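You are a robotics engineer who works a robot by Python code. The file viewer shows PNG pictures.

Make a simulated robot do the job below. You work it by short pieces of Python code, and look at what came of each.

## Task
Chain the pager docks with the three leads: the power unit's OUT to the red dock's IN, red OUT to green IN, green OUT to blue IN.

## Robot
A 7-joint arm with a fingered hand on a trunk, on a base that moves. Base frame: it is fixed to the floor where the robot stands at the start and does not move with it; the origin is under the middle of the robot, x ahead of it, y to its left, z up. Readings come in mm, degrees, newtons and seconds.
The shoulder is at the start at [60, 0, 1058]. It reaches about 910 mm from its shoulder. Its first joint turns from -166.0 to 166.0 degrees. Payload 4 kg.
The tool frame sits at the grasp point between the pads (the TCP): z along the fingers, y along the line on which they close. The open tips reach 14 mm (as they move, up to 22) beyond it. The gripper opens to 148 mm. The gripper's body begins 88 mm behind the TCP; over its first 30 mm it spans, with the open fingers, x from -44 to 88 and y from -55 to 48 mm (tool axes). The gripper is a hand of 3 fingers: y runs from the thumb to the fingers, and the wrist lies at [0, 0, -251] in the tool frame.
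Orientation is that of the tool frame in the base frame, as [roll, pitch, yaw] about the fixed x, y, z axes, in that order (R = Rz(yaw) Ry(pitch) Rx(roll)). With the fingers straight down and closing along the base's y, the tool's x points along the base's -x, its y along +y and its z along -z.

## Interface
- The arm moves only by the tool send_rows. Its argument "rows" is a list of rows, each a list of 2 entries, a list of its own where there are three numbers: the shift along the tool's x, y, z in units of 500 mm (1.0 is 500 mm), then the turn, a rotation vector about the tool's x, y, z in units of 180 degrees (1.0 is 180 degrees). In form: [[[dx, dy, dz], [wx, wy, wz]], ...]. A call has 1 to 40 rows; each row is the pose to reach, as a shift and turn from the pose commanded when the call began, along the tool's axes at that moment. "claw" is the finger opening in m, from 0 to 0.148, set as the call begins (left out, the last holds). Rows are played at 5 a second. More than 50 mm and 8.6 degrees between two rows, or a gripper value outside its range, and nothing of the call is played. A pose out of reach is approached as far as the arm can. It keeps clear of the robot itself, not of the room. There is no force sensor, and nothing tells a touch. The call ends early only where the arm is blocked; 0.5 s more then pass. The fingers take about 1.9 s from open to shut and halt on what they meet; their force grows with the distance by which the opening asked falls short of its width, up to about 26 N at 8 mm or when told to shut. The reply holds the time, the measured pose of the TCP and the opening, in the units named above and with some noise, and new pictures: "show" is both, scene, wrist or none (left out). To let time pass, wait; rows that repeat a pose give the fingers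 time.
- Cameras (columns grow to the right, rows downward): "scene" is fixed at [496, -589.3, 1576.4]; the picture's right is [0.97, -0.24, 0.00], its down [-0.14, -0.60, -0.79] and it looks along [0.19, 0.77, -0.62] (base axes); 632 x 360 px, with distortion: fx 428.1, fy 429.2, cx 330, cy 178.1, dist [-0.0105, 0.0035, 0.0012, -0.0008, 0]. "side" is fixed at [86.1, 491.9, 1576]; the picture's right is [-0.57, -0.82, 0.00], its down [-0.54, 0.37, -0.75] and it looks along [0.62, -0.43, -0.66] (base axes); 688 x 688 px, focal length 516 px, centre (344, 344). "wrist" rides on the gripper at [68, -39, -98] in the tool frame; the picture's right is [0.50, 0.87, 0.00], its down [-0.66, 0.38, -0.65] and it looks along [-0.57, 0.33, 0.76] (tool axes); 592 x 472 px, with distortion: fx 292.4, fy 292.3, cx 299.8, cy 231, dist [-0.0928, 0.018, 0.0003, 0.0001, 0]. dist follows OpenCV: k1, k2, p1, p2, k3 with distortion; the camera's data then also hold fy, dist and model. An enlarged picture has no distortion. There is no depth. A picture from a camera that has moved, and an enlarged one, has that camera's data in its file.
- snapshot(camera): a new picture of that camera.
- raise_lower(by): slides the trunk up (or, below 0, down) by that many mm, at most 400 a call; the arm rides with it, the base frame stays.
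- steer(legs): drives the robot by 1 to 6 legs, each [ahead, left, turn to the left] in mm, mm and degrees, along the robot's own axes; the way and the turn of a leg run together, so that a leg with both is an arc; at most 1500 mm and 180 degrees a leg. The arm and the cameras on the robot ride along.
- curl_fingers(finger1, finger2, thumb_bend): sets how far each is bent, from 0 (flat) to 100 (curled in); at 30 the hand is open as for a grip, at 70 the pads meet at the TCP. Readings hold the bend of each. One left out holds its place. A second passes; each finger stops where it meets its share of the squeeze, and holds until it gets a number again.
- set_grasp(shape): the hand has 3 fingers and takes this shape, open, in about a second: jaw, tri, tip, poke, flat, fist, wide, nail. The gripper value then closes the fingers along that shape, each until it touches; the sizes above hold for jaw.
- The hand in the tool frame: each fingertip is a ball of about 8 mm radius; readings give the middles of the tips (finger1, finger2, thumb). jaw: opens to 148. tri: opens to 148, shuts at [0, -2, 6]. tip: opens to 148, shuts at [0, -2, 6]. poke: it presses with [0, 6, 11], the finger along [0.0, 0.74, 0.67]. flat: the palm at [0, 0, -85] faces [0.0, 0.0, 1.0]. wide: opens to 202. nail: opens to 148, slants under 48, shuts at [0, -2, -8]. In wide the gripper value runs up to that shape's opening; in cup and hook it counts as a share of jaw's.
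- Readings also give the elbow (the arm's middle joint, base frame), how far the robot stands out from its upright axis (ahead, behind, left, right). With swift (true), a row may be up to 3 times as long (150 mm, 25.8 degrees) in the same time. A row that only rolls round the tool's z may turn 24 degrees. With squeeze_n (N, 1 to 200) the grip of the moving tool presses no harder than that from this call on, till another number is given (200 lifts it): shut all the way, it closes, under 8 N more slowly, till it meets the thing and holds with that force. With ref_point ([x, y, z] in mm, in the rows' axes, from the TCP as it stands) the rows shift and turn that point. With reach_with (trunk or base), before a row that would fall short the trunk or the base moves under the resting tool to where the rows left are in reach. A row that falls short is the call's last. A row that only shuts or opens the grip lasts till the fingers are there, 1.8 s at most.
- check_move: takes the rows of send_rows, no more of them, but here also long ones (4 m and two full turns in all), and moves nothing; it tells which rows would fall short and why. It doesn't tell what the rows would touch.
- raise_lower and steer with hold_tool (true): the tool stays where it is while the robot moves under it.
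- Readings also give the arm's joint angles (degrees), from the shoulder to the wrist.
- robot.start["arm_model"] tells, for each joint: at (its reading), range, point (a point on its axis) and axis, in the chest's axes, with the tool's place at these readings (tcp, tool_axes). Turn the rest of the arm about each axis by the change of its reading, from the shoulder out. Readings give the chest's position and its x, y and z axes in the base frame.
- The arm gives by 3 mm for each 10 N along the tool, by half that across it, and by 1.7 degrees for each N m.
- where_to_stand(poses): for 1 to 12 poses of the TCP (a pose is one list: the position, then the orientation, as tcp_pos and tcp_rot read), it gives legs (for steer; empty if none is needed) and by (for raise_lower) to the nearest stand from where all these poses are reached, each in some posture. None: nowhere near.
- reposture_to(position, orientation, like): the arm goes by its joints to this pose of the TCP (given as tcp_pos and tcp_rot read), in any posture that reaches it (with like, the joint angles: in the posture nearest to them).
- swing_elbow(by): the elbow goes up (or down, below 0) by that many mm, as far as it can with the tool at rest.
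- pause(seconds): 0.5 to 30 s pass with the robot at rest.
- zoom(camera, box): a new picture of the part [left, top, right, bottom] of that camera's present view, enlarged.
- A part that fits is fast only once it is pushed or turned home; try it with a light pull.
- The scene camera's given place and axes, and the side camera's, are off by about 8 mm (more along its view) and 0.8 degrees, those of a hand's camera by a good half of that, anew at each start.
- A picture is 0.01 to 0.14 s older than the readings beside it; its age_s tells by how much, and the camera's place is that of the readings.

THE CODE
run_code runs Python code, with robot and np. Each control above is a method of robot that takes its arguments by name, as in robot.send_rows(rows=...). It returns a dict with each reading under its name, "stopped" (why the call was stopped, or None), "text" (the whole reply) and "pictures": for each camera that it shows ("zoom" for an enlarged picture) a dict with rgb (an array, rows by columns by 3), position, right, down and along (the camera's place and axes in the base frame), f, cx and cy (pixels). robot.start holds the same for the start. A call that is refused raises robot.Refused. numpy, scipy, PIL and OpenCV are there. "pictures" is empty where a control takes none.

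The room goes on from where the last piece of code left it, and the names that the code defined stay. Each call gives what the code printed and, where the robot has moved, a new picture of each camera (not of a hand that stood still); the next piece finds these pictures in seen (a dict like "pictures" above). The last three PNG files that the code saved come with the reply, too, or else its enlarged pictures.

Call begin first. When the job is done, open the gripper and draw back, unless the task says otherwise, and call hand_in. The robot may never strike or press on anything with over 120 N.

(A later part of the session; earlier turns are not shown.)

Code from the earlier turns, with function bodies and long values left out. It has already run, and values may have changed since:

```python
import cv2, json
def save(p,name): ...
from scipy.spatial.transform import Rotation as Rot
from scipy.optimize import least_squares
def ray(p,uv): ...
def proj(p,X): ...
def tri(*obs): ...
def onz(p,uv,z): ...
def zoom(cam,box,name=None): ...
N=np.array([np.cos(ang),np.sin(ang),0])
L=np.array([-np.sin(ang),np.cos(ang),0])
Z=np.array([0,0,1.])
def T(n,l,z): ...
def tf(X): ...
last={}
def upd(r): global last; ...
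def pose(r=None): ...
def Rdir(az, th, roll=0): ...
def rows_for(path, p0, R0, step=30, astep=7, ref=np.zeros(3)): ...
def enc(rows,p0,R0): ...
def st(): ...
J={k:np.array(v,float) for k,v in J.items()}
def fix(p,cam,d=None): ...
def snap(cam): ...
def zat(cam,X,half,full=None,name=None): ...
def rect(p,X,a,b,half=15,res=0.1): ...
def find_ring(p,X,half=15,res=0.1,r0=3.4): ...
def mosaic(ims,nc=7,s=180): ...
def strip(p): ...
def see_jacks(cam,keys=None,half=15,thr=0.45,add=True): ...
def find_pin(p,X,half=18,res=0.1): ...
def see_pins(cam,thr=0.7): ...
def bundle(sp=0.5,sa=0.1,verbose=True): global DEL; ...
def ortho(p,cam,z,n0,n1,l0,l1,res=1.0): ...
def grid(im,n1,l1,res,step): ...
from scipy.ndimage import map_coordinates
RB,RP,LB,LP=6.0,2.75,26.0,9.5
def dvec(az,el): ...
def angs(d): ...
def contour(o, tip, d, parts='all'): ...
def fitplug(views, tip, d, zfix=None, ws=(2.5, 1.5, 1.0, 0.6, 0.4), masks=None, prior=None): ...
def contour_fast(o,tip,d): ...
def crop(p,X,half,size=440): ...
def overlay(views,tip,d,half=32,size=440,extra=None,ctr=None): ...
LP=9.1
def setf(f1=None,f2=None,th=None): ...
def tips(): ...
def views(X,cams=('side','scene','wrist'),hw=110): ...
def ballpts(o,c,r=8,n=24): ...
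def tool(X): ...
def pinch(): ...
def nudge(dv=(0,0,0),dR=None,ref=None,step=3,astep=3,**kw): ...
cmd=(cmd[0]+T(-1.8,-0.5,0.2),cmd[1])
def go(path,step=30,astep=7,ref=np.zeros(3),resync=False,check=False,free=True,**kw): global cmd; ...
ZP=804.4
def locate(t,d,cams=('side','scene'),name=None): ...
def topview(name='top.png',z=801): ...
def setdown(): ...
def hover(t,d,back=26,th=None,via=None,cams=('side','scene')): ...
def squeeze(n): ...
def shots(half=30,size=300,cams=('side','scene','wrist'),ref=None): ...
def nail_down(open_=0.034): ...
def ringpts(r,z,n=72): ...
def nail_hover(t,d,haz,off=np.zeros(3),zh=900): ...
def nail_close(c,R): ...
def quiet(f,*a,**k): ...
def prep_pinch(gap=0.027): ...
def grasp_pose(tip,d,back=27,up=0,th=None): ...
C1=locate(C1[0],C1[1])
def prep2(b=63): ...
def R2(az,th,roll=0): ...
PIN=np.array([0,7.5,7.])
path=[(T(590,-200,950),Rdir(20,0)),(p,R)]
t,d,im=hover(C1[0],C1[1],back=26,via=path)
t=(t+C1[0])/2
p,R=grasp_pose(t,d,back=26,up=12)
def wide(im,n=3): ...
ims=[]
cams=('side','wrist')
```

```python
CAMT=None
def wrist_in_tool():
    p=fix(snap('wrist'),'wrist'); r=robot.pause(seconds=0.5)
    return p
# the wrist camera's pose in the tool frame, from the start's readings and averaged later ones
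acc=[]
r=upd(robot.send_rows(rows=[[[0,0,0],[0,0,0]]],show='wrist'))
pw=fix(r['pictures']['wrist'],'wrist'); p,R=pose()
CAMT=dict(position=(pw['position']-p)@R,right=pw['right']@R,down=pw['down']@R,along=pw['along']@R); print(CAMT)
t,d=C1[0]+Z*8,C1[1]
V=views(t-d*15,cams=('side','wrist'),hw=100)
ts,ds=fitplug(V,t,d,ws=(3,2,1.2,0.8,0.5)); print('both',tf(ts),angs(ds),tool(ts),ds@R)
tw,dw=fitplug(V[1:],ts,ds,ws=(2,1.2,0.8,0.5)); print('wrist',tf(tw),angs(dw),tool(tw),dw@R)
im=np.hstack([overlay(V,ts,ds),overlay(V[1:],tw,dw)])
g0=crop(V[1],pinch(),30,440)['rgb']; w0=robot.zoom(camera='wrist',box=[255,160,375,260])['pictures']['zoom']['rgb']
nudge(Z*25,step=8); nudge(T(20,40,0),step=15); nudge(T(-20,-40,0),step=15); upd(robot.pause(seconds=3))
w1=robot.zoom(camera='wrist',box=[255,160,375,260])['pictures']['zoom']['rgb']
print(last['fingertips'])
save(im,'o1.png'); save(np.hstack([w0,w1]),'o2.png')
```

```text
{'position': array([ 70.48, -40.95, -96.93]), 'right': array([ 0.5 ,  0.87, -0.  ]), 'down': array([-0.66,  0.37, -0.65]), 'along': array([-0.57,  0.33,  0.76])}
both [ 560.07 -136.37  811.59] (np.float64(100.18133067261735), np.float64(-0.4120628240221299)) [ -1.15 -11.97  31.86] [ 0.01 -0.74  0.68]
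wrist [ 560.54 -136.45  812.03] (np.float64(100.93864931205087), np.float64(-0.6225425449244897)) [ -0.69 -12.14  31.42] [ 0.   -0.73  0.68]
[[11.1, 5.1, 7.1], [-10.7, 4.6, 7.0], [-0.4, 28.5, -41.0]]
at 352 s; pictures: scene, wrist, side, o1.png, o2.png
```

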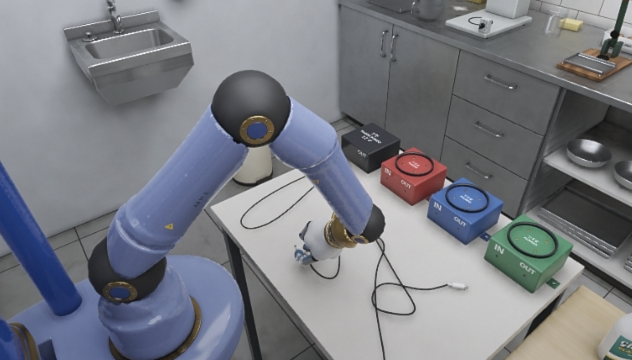

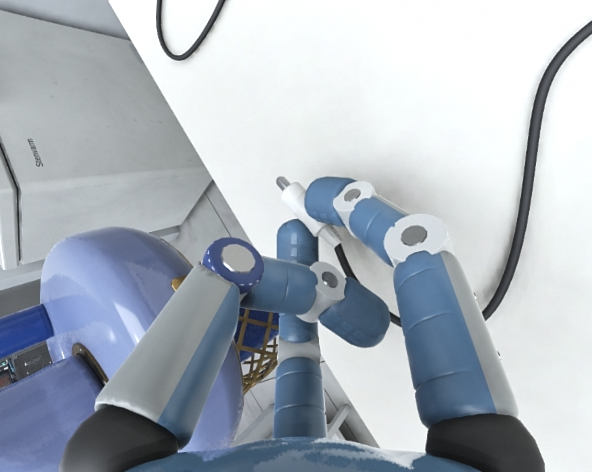

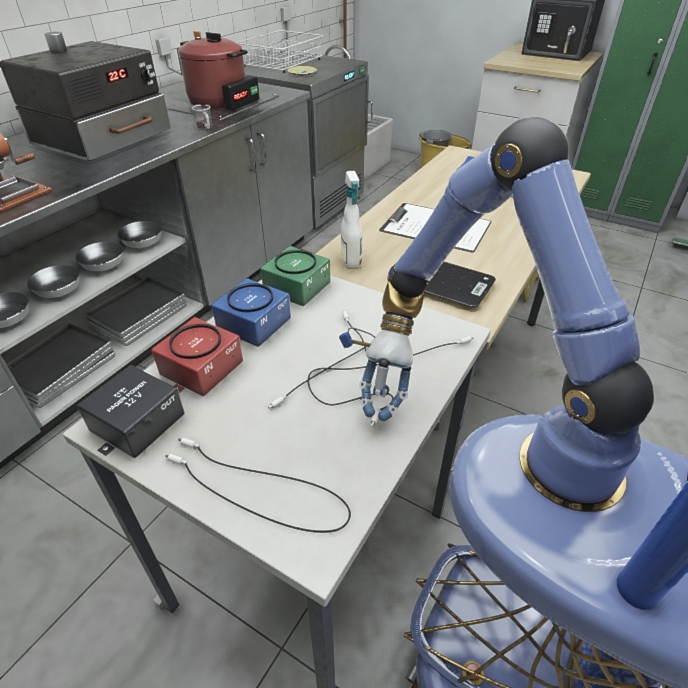

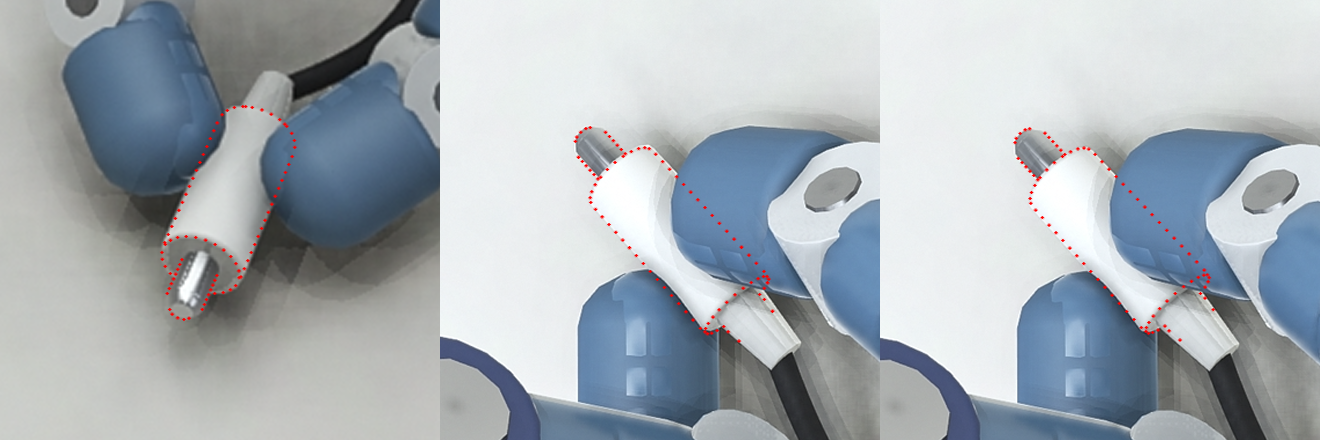

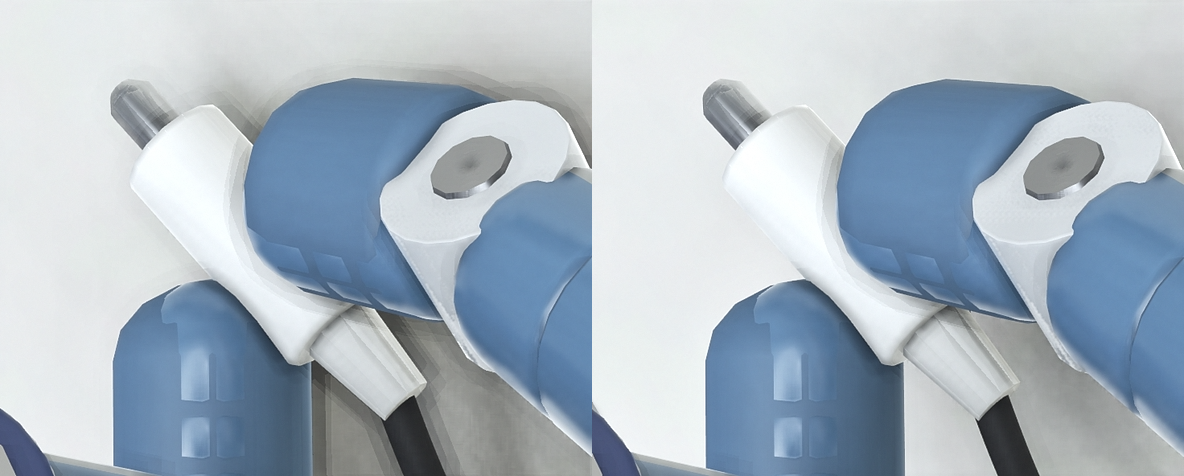

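```python
def pinch_down():
    nudge(Z*(811-(cmd[0]+cmd[1]@PIN)[2]),step=5,free=False)
    setf(63,63); setf(63,63); nudge(Z*20,step=7,free=False); nudge(Z*80,step=20)
pinch_down()
AM=robot.start['arm_model']
def fk(q):
    R=np.eye(3);p=np.zeros(3);pts=[]
    for i in range(7):
        a=np.array(AM['axis'][i]);a/=np.linalg.norm(a);o=np.array(AM['point'][i]);Ri=Rot.from_rotvec(a*np.radians(q[i]-AM['at'][i])).as_matrix()
        pts.append(R@o+p)
        p=p+R@(o-Ri@o);R=R@Ri
    return R@np.array(AM['tcp'])+p,R@np.array(AM['tool_axes']).T,pts
def chest(): return np.array(last['chest position']),np.array(last['chest axes']).T
cp,cR=chest(); p,R,_=fk(last['joint angles']); print(cp+cR@p,pose()[0])
LIM=np.array(AM['range'])
def iks(p,R,dchest=np.zeros(3),n=40,seed=0):
    cp,cR=chest(); pl=cR.T@(p-cp-dchest); Rl=cR.T@R; rng=np.random.default_rng(seed); out=[]
    for q3 in np.arange(-60,61,15):
        for q5,q6,q7 in [(60,30,120),(-60,30,-120),(-120,-30,-60),(120,-30,60),(0,-20,160),(0,-20,-160),(100,30,80),(-100,30,-80)]:
            def res(x):
                q=np.insert(x,2,q3); a,b,_=fk(q); return np.concatenate([(a-pl)/5,Rot.from_matrix(b.T@Rl).as_rotvec()*57])
            lo=np.delete(LIM[:,0],2);hi=np.delete(LIM[:,1],2)
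            s=least_squares(res,[q3*0.8,35,80,q5,q6,q7],bounds=(lo,hi),max_nfev=40)
            q=np.insert(s.x,2,q3)
            if s.cost<0.01 and not any(np.abs(q-o).max()<3 for o in out): out.append(q)
    return out
for k in ['Po','Ro','Go']:
    R=R2(0,42); p=J[k]-N*28+Z*5-R@PIN
    print(k)
    for q in iks(p,R): print('  ',q.round(0),tf(cp+cR@fk(q)[2][3]).round(0))
```

```text
bend [63.0, 63.0, 100.0] tips [[18.8, 10.7, 6.1], [-18.8, 9.8, 5.8], [-0.1, 27.1, -41.3]]
bend [63.0, 63.0, 100.0] tips [[18.8, 10.7, 6.1], [-18.8, 9.8, 5.8], [-0.6, 28.7, -39.1]]
[583.47  79.94 920.55] [583.9  80.1 921.3]
Po
   [-61.  68. -60.  88.  88.  24. 146.] [ 417.   72. 1168.]
   [-61.  68. -60.  88. -92. -24. -34.] [ 417.   72. 1168.]
   [-53.  59. -45.  88.  71.  13. 152.] [ 434.   37. 1208.]
   [ -53.   59.  -45.   88. -109.  -13.  -28.] [ 434.   37. 1208.]
   [ -44.   53.  -30.   88.   22.    6. -168.] [ 452.   -1. 1232.]
   [ -44.   53.  -30.   88. -158.   -6.   12.] [ 452.   -1. 1232.]
   [-35.  50. -15.  88. 126.  -9.  80.] [ 469.  -38. 1245.]
   [ -35.   50.  -15.   88.  -54.    9. -100.] [ 469.  -38. 1245.]
   [-25.  49.   0.  88. 103. -16.  95.] [ 485.  -74. 1249.]
   [-25.  49.   0.  88. -77.  16. -85.] [ 485.  -74. 1249.]
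   [-14.  50.  15.  88.  92. -24.  98.] [ 502. -111. 1245.]
   [-14.  50.  15.  88. -88.  24. -82.] [ 502. -111. 1245.]
   [ -5.  53.  30.  88.  84. -33.  97.] [ 518. -149. 1232.]
   [ -5.  53.  30.  88. -96.  33. -83.] [ 518. -149. 1232.]
   [  4.  59.  45.  88.  76. -42.  95.] [ 534. -187. 1208.]
   [   4.   59.   45.   88. -104.   42.  -85.] [ 534. -187. 1208.]
   [ 11.  68.  60.  88.  68. -53.  90.] [ 549. -223. 1168.]
   [  11.   68.   60.   88. -112.   53.  -90.] [ 549. -223. 1168.]
Ro
   [-45.  63. -60. 100. 114.  35. 104.] [ 473.    7. 1192.]
   [-45.  63. -60. 100. -66. -35. -76.] [ 473.    7. 1192.]
   [-37.  54. -45. 100. 113.  24.  94.] [ 478.  -39. 1235.]
   [-37.  54. -45. 100. -67. -24. -86.] [ 478.  -39. 1235.]
   [-27.  48. -30. 100. 117.  14.  81.] [ 482.  -85. 1259.]
   [-27.  48. -30. 100. -63. -14. -99.] [ 482.  -85. 1259.]
   [-16.  45. -15. 100. 138.   7.  52.] [ 486. -128. 1272.]
   [ -16.   45.  -15.  100.  -42.   -7. -128.] [ 486. -128. 1272.]
   [ -5.  44.   0. 100.  28.  -6. 155.] [ 489. -169. 1276.]
   [  -5.   44.    0.  100. -152.    6.  -25.] [ 489. -169. 1276.]
   [  7.  45.  15. 100.  60. -12. 116.] [ 492. -211. 1272.]
   [   7.   45.   15.  100. -120.   12.  -64.] [ 492. -211. 1272.]
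   [ 17.  48.  30. 100.  67. -20. 102.] [ 495. -254. 1259.]
   [  17.   48.   30.  100. -113.   20.  -78.] [ 495. -254. 1259.]
   [ 27.  54.  45. 100.  67. -29.  92.] [ 497. -300. 1235.]
   [  27.   54.   45.  100. -113.   29.  -88.] [ 497. -300. 1235.]
   [ 36.  63.  60. 100.  64. -40.  83.] [ 499. -346. 1192.]
   [  36.   63.   60.  100. -116.   40.  -97.] [ 499. -346. 1192.]
Go
   [  4.  73. -60.  71. 108.  59.  93.] [ 555. -246. 1138.]
   [  4.  73. -60.  71. -72. -59. -87.] [ 555. -246. 1138.]
   [ 10.  66. -45.  71.  97.  49.  91.] [ 539. -271. 1171.]
   [ 10.  66. -45.  71. -83. -49. -89.] [ 539. -271. 1171.]
   [ 17.  61. -30.  71.  86.  41.  90.] [ 521. -299. 1193.]
   [ 17.  61. -30.  71. -94. -41. -90.] [ 521. -299. 1193.]
   [ 25.  58. -15.  71.  73.  33.  93.] [ 501. -328. 1205.]
   [  25.   58.  -15.   71. -107.  -33.  -87.] [ 501. -328. 1205.]
   [34. 57.  0. 71. 57. 27. 99.] [ 482. -358. 1209.]
   [  34.   57.    0.   71. -123.  -27.  -81.] [ 482. -358. 1209.]
   [ 42.  58.  15.  71.  35.  21. 112.] [ 462. -387. 1205.]
   [  42.   58.   15.   71. -145.  -21.  -68.] [ 462. -387. 1205.]
   [ 50.  61.  30.  71.   4.  18. 134.] [ 441. -416. 1193.]
   [ 57.  66.  45.  71. -31.  21. 159.] [ 422. -444. 1171.]
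   [ 57.  66.  45.  71. 149. -20. -21.] [ 422. -444. 1171.]
   [ 63.  73.  60.  71. 121. -27.  -5.] [ 404. -468. 1138.]
at 358 s; pictures: scene, wrist, side
```

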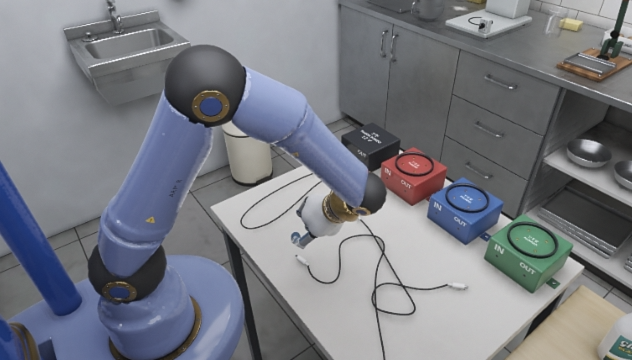

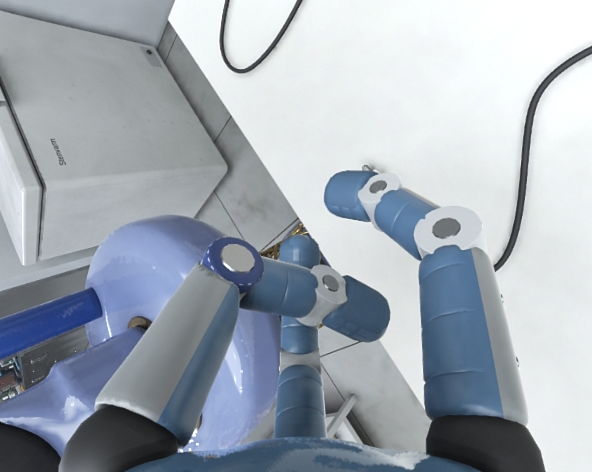

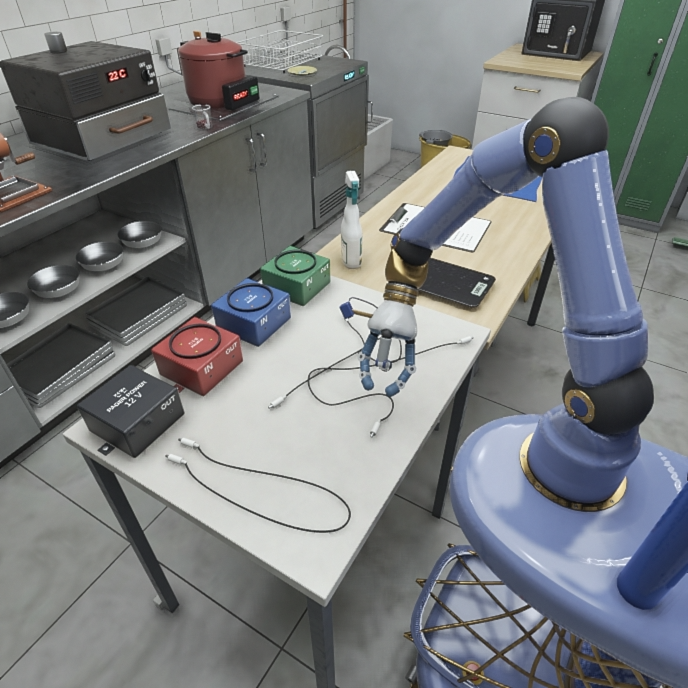

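```python
def repost(pref,R,like):
    global cmd
    p=pref-R@PIN
    r=upd(robot.reposture_to(position=p.tolist(),orientation=Rot.from_matrix(R).as_euler('xyz',degrees=True).tolist(),like=[float(x) for x in like]))
    upd(robot.pause(seconds=0.5)); cmd=(p,R); st()
nudge(Z*90,step=25)
A2=locate(T(872,52,ZP),dvec(8,0)); A1=locate(T(865,91,ZP),dvec(8,0))
save(np.vstack([A2[2],A1[2]]),'o1.png')
R=R2(angs(A2[1])[0],42); pr=T(800,30,1000)
sol=iks(pr-R@PIN,R)
for q in sol: print(q.round(0))
like=min(sol,key=lambda q:np.abs(q-np.array([0,50,35,88,80,-35,95])).sum()); print(like)
repost(pr,R,like)
```

```text
plug [872.07  52.65 801.53] [9.9 0.9]
plug [863.02  93.38 804.4 ] [9.6 0. ]
[-70.  36. -60. 103.  58.  23. 149.]
[ -70.   36.  -60.  103. -122.  -23.  -31.]
[-60.  29. -45. 103.  34.  16. 167.]
[ -60.   29.  -45.  103. -146.  -16.  -13.]
[ -49.   25.  -30.  103.    7.   14. -170.]
[ -38.   23.  -15.  103.  -18.   15. -148.]
[-38.  23. -15. 103. 162. -15.  32.]
[ -26.   22.    0.  103.  -37.   17. -132.]
[-26.  22.   0. 103. 143. -17.  48.]
[ -14.   23.   15.  103.  -51.   20. -121.]
[-14.  23.  15. 103. 129. -20.  59.]
[ -2.  25.  30. 103. 117. -25.  66.]
[  -2.   25.   30.  103.  -63.   25. -114.]
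[  9.  29.  45. 103. 108. -31.  72.]
[   9.   29.   45.  103.  -72.   31. -108.]
[ 19.  36.  60. 103.  98. -39.  75.]
[  19.   36.   60.  103.  -82.   39. -105.]
[  9.07  28.9   45.   103.   107.79 -30.77  71.51]
tcp(n,l,z) [ 800.68   29.15 1009.8 ] err [-0.2  -1.   -0.42] [-0.16 -0.23 -0.05] q [7.3, 28.0, 42.6, 103.3, 108.5, -29.7, 71.6] trunk [-493.0, 97.0]
at 362 s; pictures: scene, wrist, side, o1.png
```

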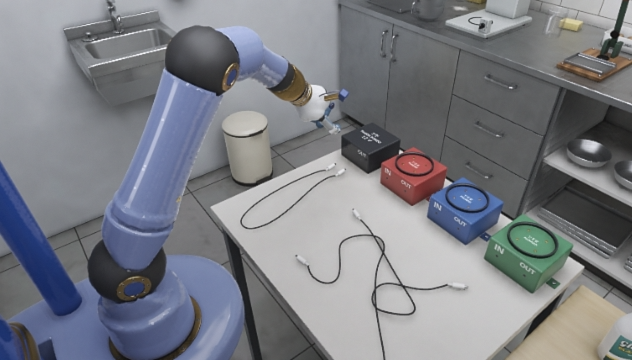

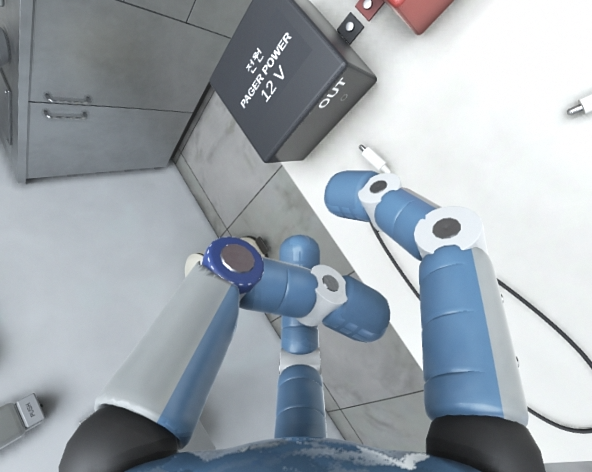

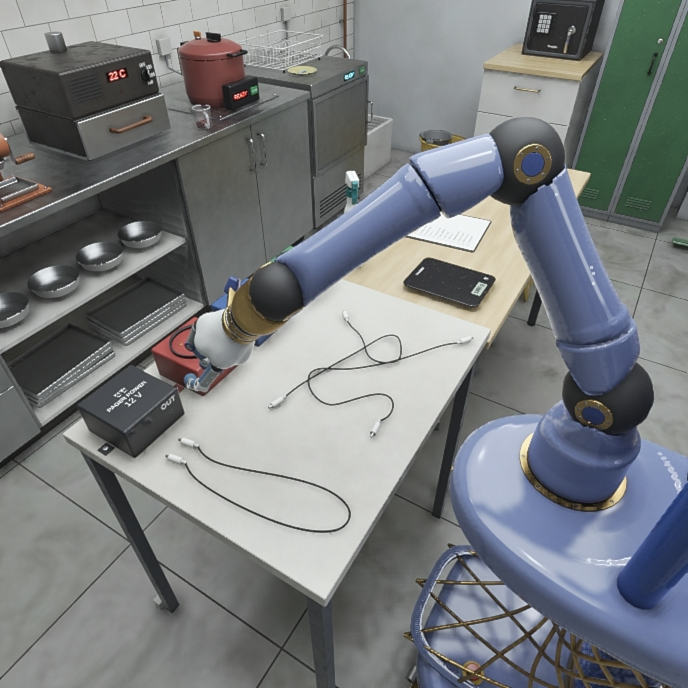

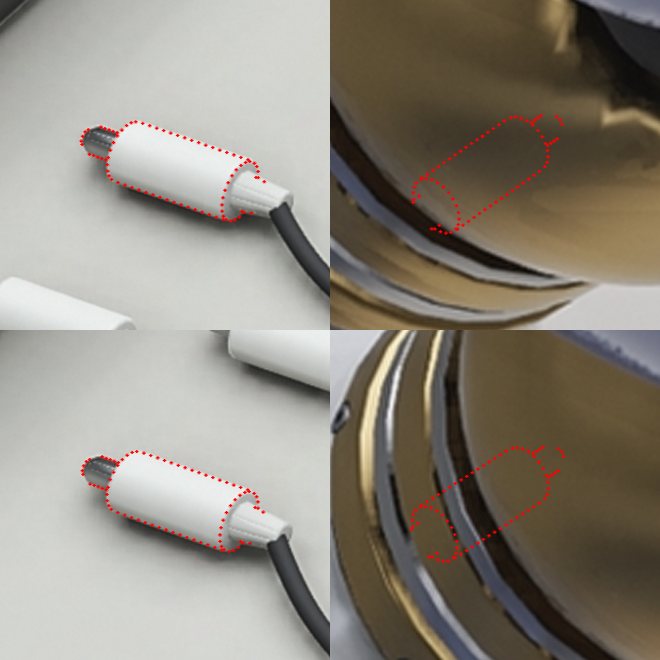

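```python
import inspect
def fitplug(views,tip,d,zfix=None,ws=(2.5,1.5,1.0,0.6,0.4),masks=None,prior=None,ret=False):
    G=[cv2.GaussianBlur(p['rgb'].astype(np.float32),(0,0),1.0) for p in views]
    x=np.array([*tf(tip),*angs(d)])
    free=[0,1,2,3,4]
    if zfix is not None: x[2]=zfix; x[4]=0; free=[0,1,3]
    x0=x.copy()
    for wmm in ws:
      for it in range(2):
        data=[]
        for vi,(p,g) in enumerate(zip(views,G)):
            P,Tn,K,vis=contour(p['position'],T(*x[:3]),dvec(*x[3:]))
            uv=proj(p,P); t=proj(p,P+Tn*0.1)-uv; t/=np.linalg.norm(t,axis=1)[:,None]+1e-9; n=np.stack([t[:,1],-t[:,0]],1)
            sc=p['f']/((T(*x[:3])-p['position'])@p['along'])
            ss=np.linspace(-wmm*sc-1,wmm*sc+1,41); S=uv[:,None]+n[:,None]*ss[None,:,None]-0.5
            def smp(S): return np.stack([map_coordinates(g[...,c],[S[...,1],S[...,0]],order=1,mode='nearest') for c in range(3)],-1)
            a,b=smp(S+n[:,None]*0.7),smp(S-n[:,None]*0.7)
            gr=np.linalg.norm(a-b,axis=2)
            gw=gr*np.exp(-0.5*(ss/ss[-1])**2)
            j=gw.argmax(1); m=gr[np.arange(len(j)),j]
            ok=vis&(j>0)&(j<40)&(m>4)
            # drop points whose inner side shows a blue finger
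            ctr=T(*x[:3])-dvec(*x[3:])*np.clip((T(*x[:3])-P)@dvec(*x[3:]),2,LP+LB-2)[:,None]
            col=smp(proj(p,P+(ctr-P)*0.25)-0.5); ok&=~((col[:,2]-col[:,0])>28)
            if masks and masks[vi] is not None: ok&=masks[vi](P,K)
            data.append((p,uv+n*ss[j][:,None],n,ok*np.minimum(m/15,1)**0.5*min(1.5,(sc/4)**0.5),sc))
        def res(y):
            xx=x.copy(); xx[free]=y; out=[]
            for p,tg,n,wt,sc in data:
                P=contour_fast(p['position'],T(*xx[:3]),dvec(*xx[3:]))
                out.append(((proj(p,P)-tg)*n).sum(1)/sc*wt)
            out.append((xx-x0)*np.array([.02,.02,.02,.01,.01]))
            if prior is not None: out.append(prior(T(*xx[:3]),dvec(*xx[3:])))
            return np.concatenate(out)
        s=least_squares(res,x[free],loss='cauchy',f_scale=max(0.15,wmm/4),max_nfev=10); x[free]=s.x
    return T(*x[:3]),dvec(*x[3:])
ZP=804.7
A2=locate(T(870,54,ZP),dvec(9,0)); A1=locate(T(863,93,ZP),dvec(9,0))
def straddle(t,d,back=25,via=None):
    p,R=grasp_pose(t,d,back=back,up=0)
    go((via or [])+[(p+Z*70-d*10,R),(p+Z*30,R)],ref=PIN,step=20,squeeze_n=5); go([(p+Z*15,R)],ref=PIN,step=6); upd(robot.pause(seconds=0.5)); st()
    t2,d2,im2=locate(t,d,cams=['wrist'])
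    t2=t2+(cmd[0]-pose()[0])*[1,1,0]*0.7
    print('commanded frame',tf(t2)); return t2,d2,im2
t,d,im=straddle(A2[0],A2[1])
save(np.hstack([A2[2],im]),'o1.png'); save(wide(shots(50,440)),'o2.png')
```

```text
plug [869.46  54.2  804.7 ] [9.5 0. ]
plug [862.74  93.5  804.7 ] [9.7 0. ]
tcp(n,l,z) [845.99  50.03 828.9 ] err [ 0.21 -0.13 -0.74] [-0.14 -0.02 -0.14] q [-4.3, 52.5, 30.1, 95.6, 69.6, -28.4, 106.2] trunk [-493.0, 97.0]
plug [870.16  53.98 804.7 ] [9.3 0. ]
commanded frame [870.02  54.07 804.7 ]
at 366 s; pictures: scene, wrist, side, o1.png, o2.png
```

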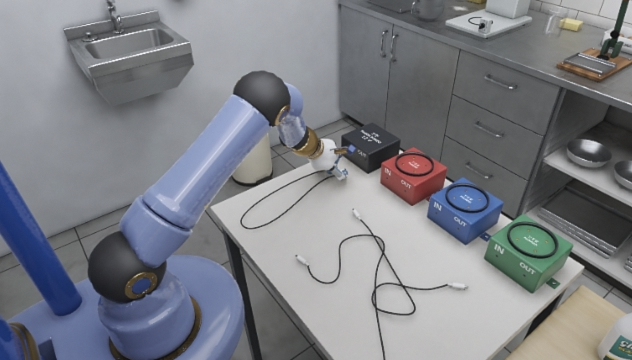

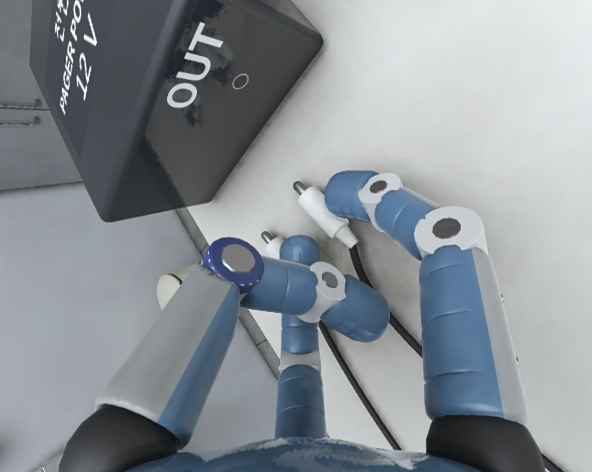

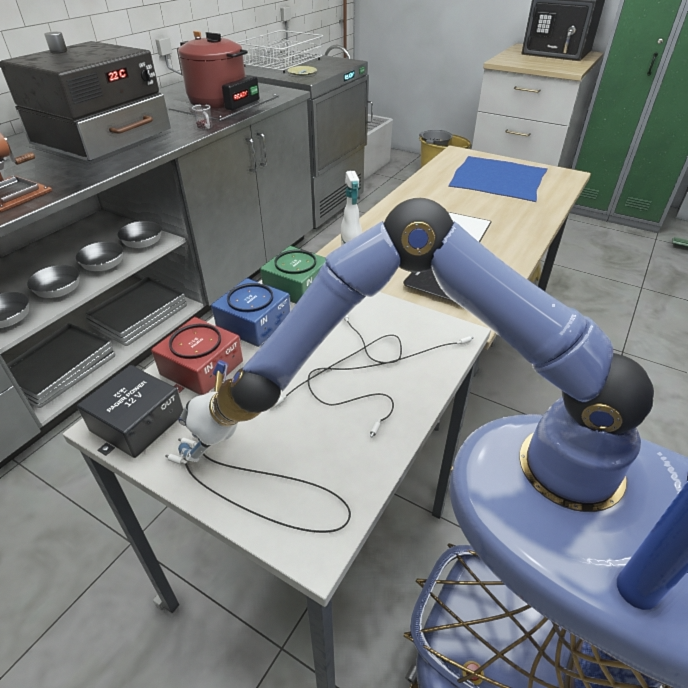

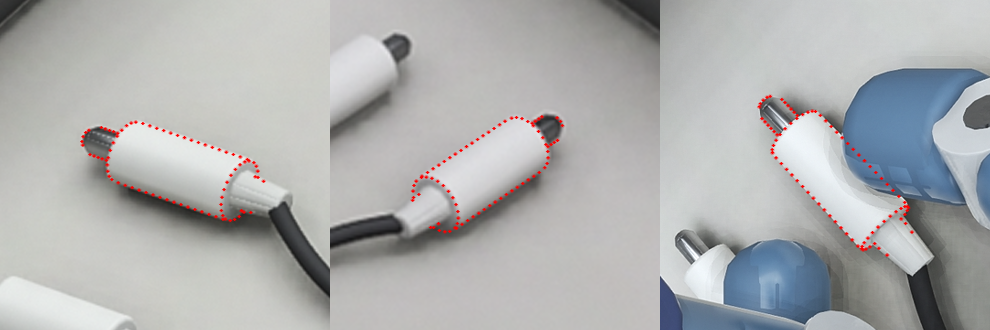

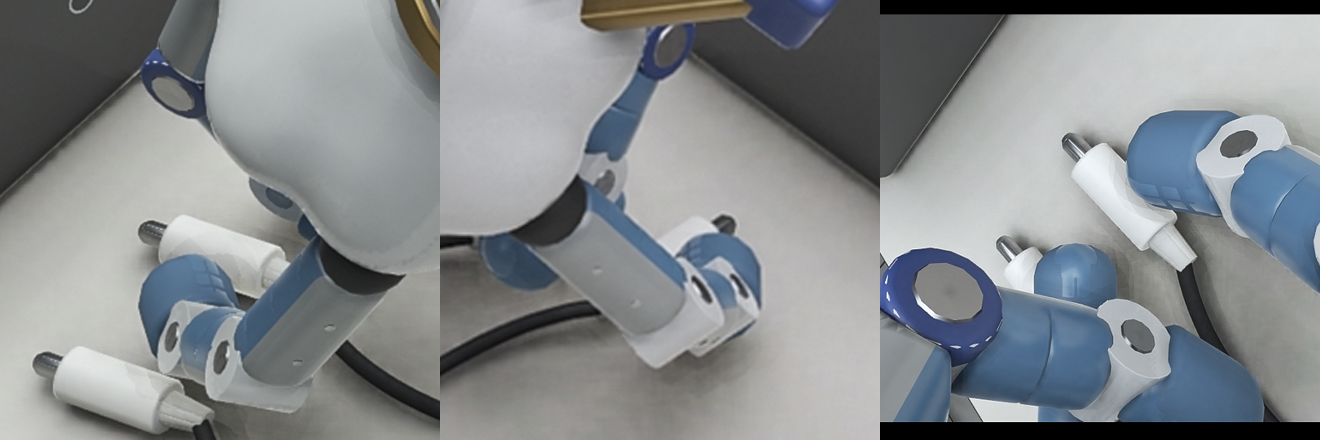

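```python
WB=[235,135,375,275]
def wz(): return robot.zoom(camera='wrist',box=WB)['pictures']['zoom']
def pinch_close(t,d,back=25,zc=808.3):
    p,R=grasp_pose(t,d,back=back,up=0); p[2]=zc
    go([(p+Z*6,R)],ref=PIN,step=4,free=False); go([(p,R)],ref=PIN,step=2,free=False); st(); print(last['fingertips'])
    ims=[wz()['rgb']]
    setf(66,66); setf(70,70); print(tf(pinch())); ims.append(wz()['rgb'])
    nudge(Z*10,step=3,free=False); setf(70,70); squeeze(10); setf(70,70); ims.append(wz()['rgb'])
    save(np.hstack([i[:,60:520] for i in ims]),'o1.png')
pinch_close(t,d)
save(wide(shots(50,440)),'o2.png')
```

```text
tcp(n,l,z) [845.26  50.36 819.  ] err [-0.96  0.18  0.48] [-0.1  -0.02  0.  ] q [-4.3, 54.0, 30.1, 95.4, 67.2, -28.8, 108.2] trunk [-493.0, 97.0]
[[18.8, 10.7, 6.1], [-18.8, 9.8, 5.8], [0.2, 27.1, -39.1]]
bend [66.0, 66.0, 100.0] tips [[13.0, 7.7, 6.8], [-12.5, 8.4, 6.2], [0.2, 29.2, -38.3]]
bend [66.0, 66.0, 100.0] tips [[12.4, 6.5, 7.9], [-12.2, 7.2, 7.7], [0.2, 29.2, -38.3]]
[844.97  49.04 809.58]
bend [66.0, 66.0, 100.0] tips [[13.2, 4.8, 7.7], [-11.5, 5.2, 7.7], [0.5, 28.6, -39.8]]
bend [66.0, 66.0, 100.0] tips [[11.0, 6.8, 8.4], [-10.8, 7.2, 8.0], [0.1, 26.9, -43.3]]
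at 375 s; pictures: scene, wrist, side, o1.png, o2.png
```

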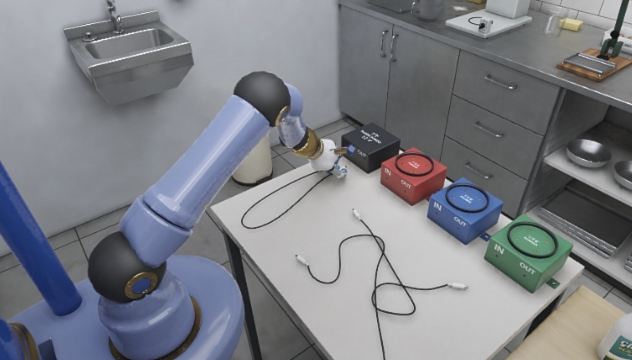

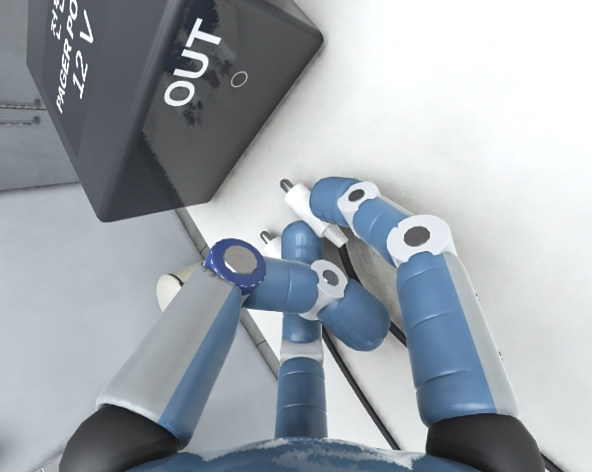

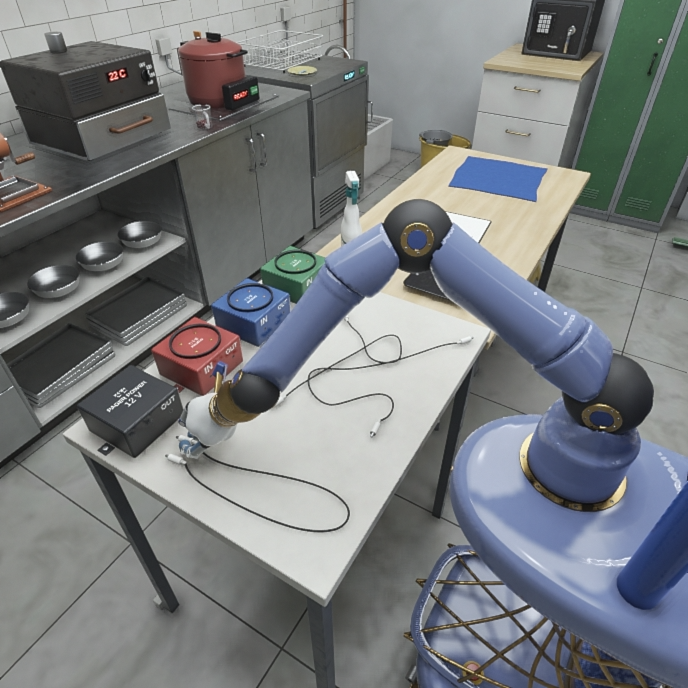

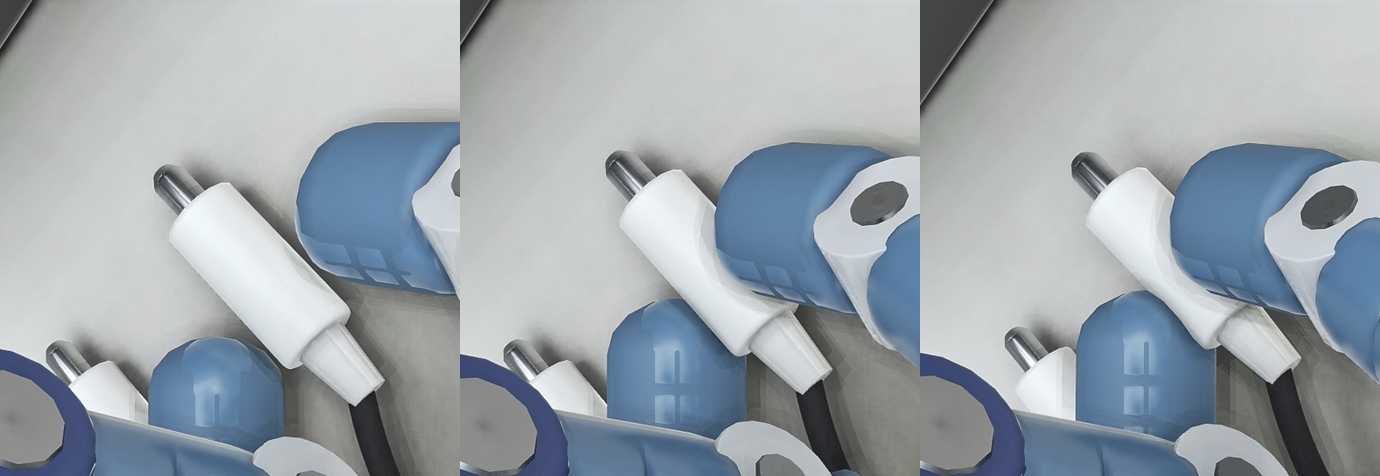

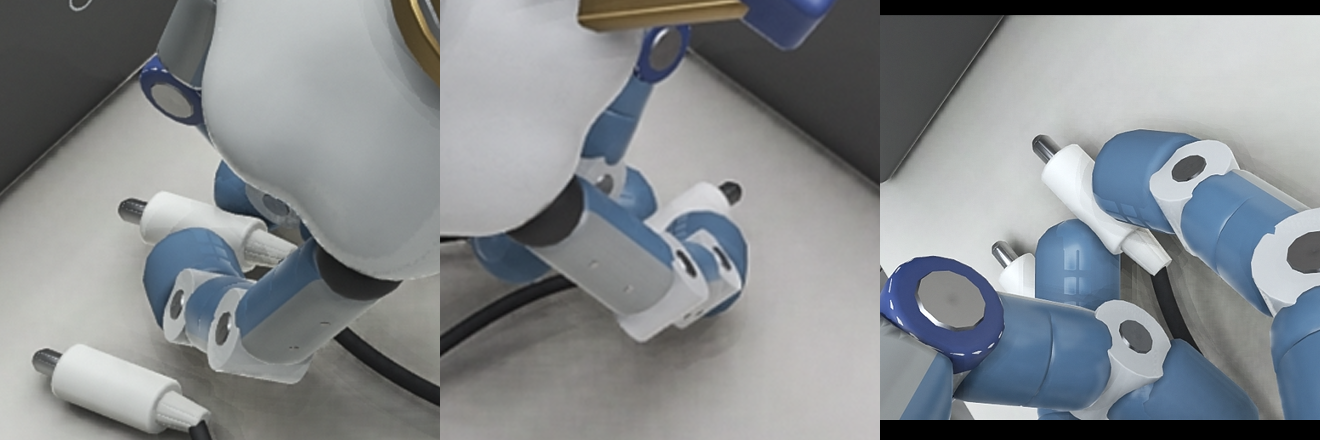

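```python
ANG=np.radians(-0.07); NJ=dvec(-0.07,0)
PT=np.array([0,-11.,30.]); DT=np.array([0,-0.743,0.669])
def inhand(cams=('side','scene','wrist'),ws=(3,2,1.2,0.8,0.5),name=None):
    global PT,DT
    p,R=pose(); t=p+R@PT; d=R@DT
    V=views(t-d*12,cams=cams,hw=90)
    t,d=fitplug(V,t,d,ws=ws)
    PT=(t-p)@R; DT=d@R
    print('tip',tf(t),np.round(angs(d),1),'in tool',PT,DT)
    im=overlay(V,t,d)
    if name: save(im,name)
    return t,d
def aim(k,gap,off=np.zeros(3),**kw):
    # plug axis along the jack's axis, tip 'gap' mm in front of it
    d=cmd[1]@DT; w=np.cross(d,NJ); R=Rot.from_rotvec(w/np.linalg.norm(w)*np.arcsin(np.linalg.norm(w))).as_matrix()@cmd[1]
    return (J[k]-NJ*gap+off,R)
def measure(k,cams=('side','scene','wrist'),ws=(2,1.2,0.8,0.5,0.35),name='o1.png',half=26):
    global PT,DT
    p,R=pose(); t=p+R@PT; d=R@DT; V=[]
    for cam in cams:
        z=zat(cam,(t-d*15+J[k])/2,{'wrist':90,'scene':53,'side':58}[cam])
        if z is None: continue
        z=fix(z,cam); Y,c,_=find_ring(z,J[k],half=8)
        if c>0.6:
            o,v=z['position'],Y-z['position']; v=v/np.linalg.norm(v); e=J[k]-Y; e=e-v*(e@v); z['position']=o+e
            print(cam,'ring %.2f'%c,tf(e),end='; ')
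        V.append(z)
    t,d=fitplug(V,t,d,ws=ws)
    PT=(t-p)@R; DT=d@R
    print('\ntip - jack (n,l,z)',tf(t-J[k]),'az,el',np.round(angs(d),1),'in tool',PT,DT)
    a=np.linspace(0,2*np.pi,16,endpoint=False)[:,None]
    im=overlay(V,t,d,half=half,extra=J[k]+3.7*(L*np.cos(a)+Z*np.sin(a)),ctr=(t-d*20+J[k])/2)
    if name: save(im,name)
    return t,d,V
inhand(name='o2.png')
p,R=aim('Ri',15)
path=[(cmd[0]+cmd[1]@PT+T(-5,-10,20),cmd[1]),(p-N*12,R),(p,R)]
print(go(path,ref=PT,check=True))
go(path,ref=PT,step=10,astep=3); upd(robot.pause(seconds=0.5)); st()
t,d,V=measure('Ri',ws=(3,2,1.2,0.8,0.5,0.35))
```

```text
tip [872.59  55.96 811.85] [11.9 -1. ] in tool [ -0.48 -10.02  31.29] [-0.05 -0.73  0.68]
every row is in reach
fingertips at the last pose, as now bent (base frame): [[826.0, 266.0, 842.0], [818.0, 286.0, 842.0], [776.0, 258.0, 866.0]]
tcp(n,l,z) [861.84 -83.02 853.1 ] err [-0.51 -0.47  0.18] [0.05 0.17 0.2 ] q [6.2, 46.4, 27.4, 101.6, 67.8, -26.5, 111.7] trunk [-493.0, 97.0]
side ring 0.91 [0. 0. 0.]; scene ring 0.92 [-0.03  0.07  0.03]; wrist ring 0.77 [-0.7   0.13 -0.44]; 
tip - jack (n,l,z) [-17.95  -0.63   0.03] az,el [-0.5  0. ] in tool [-0.23 -8.35 29.82] [-0.03 -0.73  0.68]
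at 379 s; pictures: scene, wrist, side, o2.png, o1.png
```

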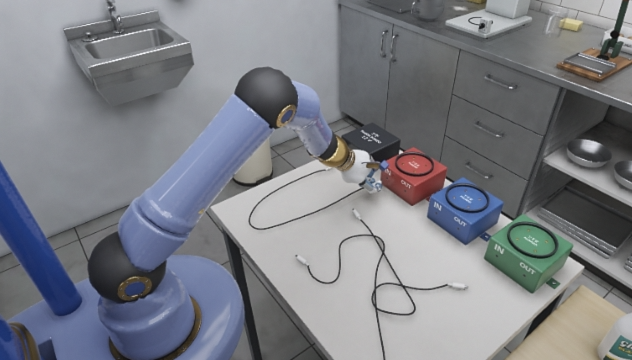

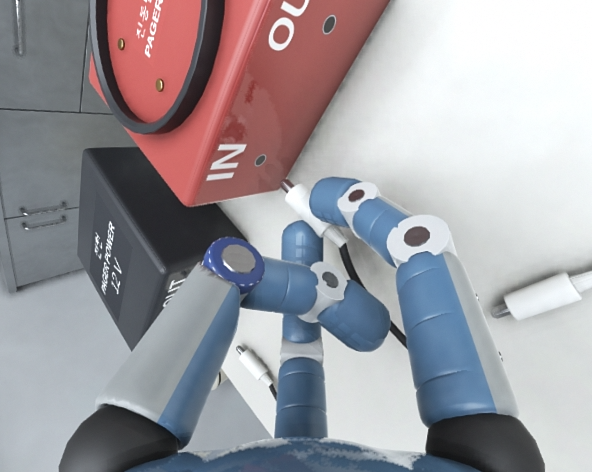

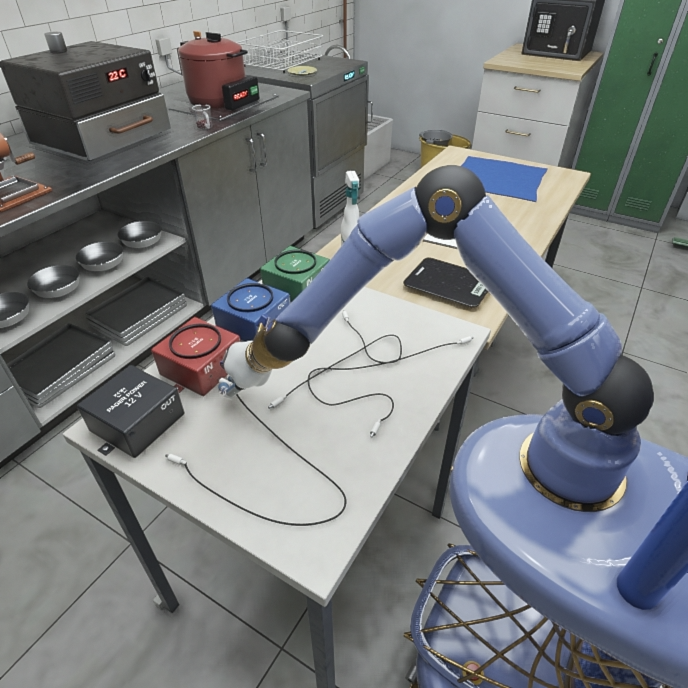

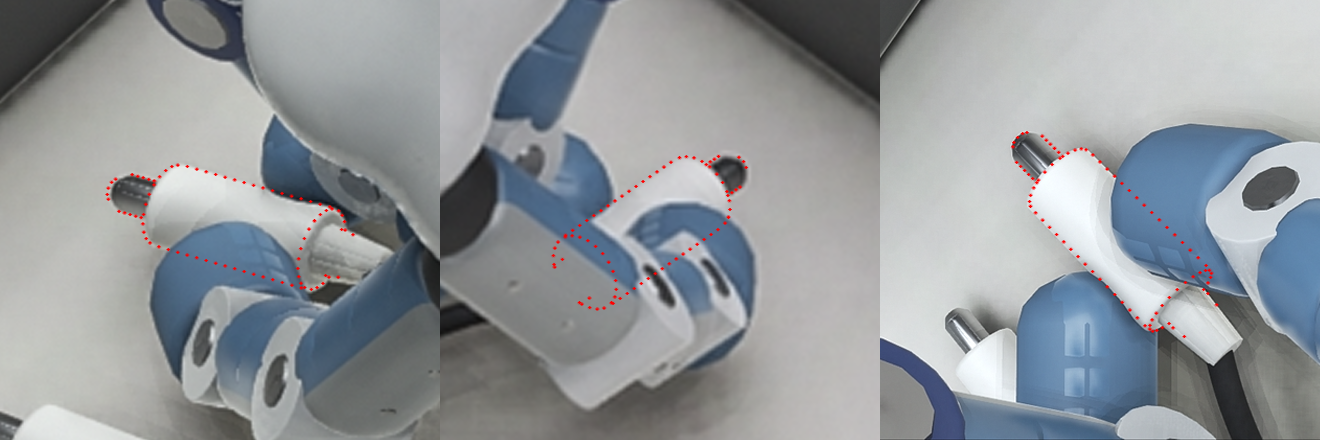

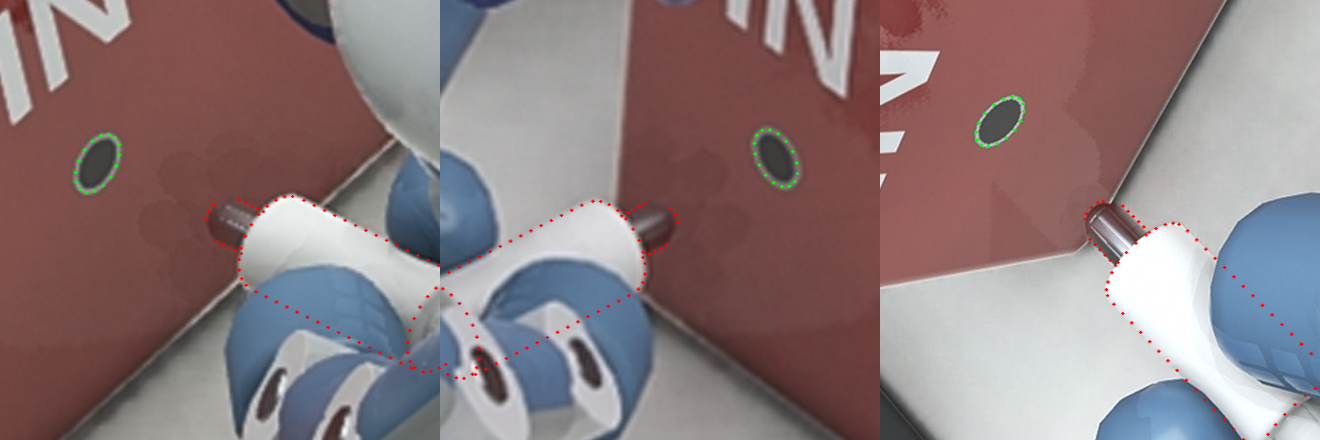

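```python
def close_in(k,t,gap,**kw):
    nudge(J[k]-NJ*gap-t,step=3,free=False); upd(robot.pause(seconds=0.5)); st()
    return measure(k,**kw)
t,d,V=close_in('Ri',t,3)
```

```text
tcp(n,l,z) [877.49 -83.53 852.  ] err [ 0.19 -1.61 -0.89] [0.05 0.17 0.2 ] q [5.2, 48.1, 26.3, 97.7, 71.4, -25.5, 107.5] trunk [-493.0, 97.0]
side ring 0.70 [0. 0. 0.]; scene ring 0.75 [-0.03  0.07  0.03]; 
tip - jack (n,l,z) [-0.5   0.39 -1.09] az,el [ 0.1 -0. ] in tool [-1.83 -9.61 31.01] [-0.04 -0.73  0.68]
at 381 s; pictures: scene, wrist, side, o1.png
```

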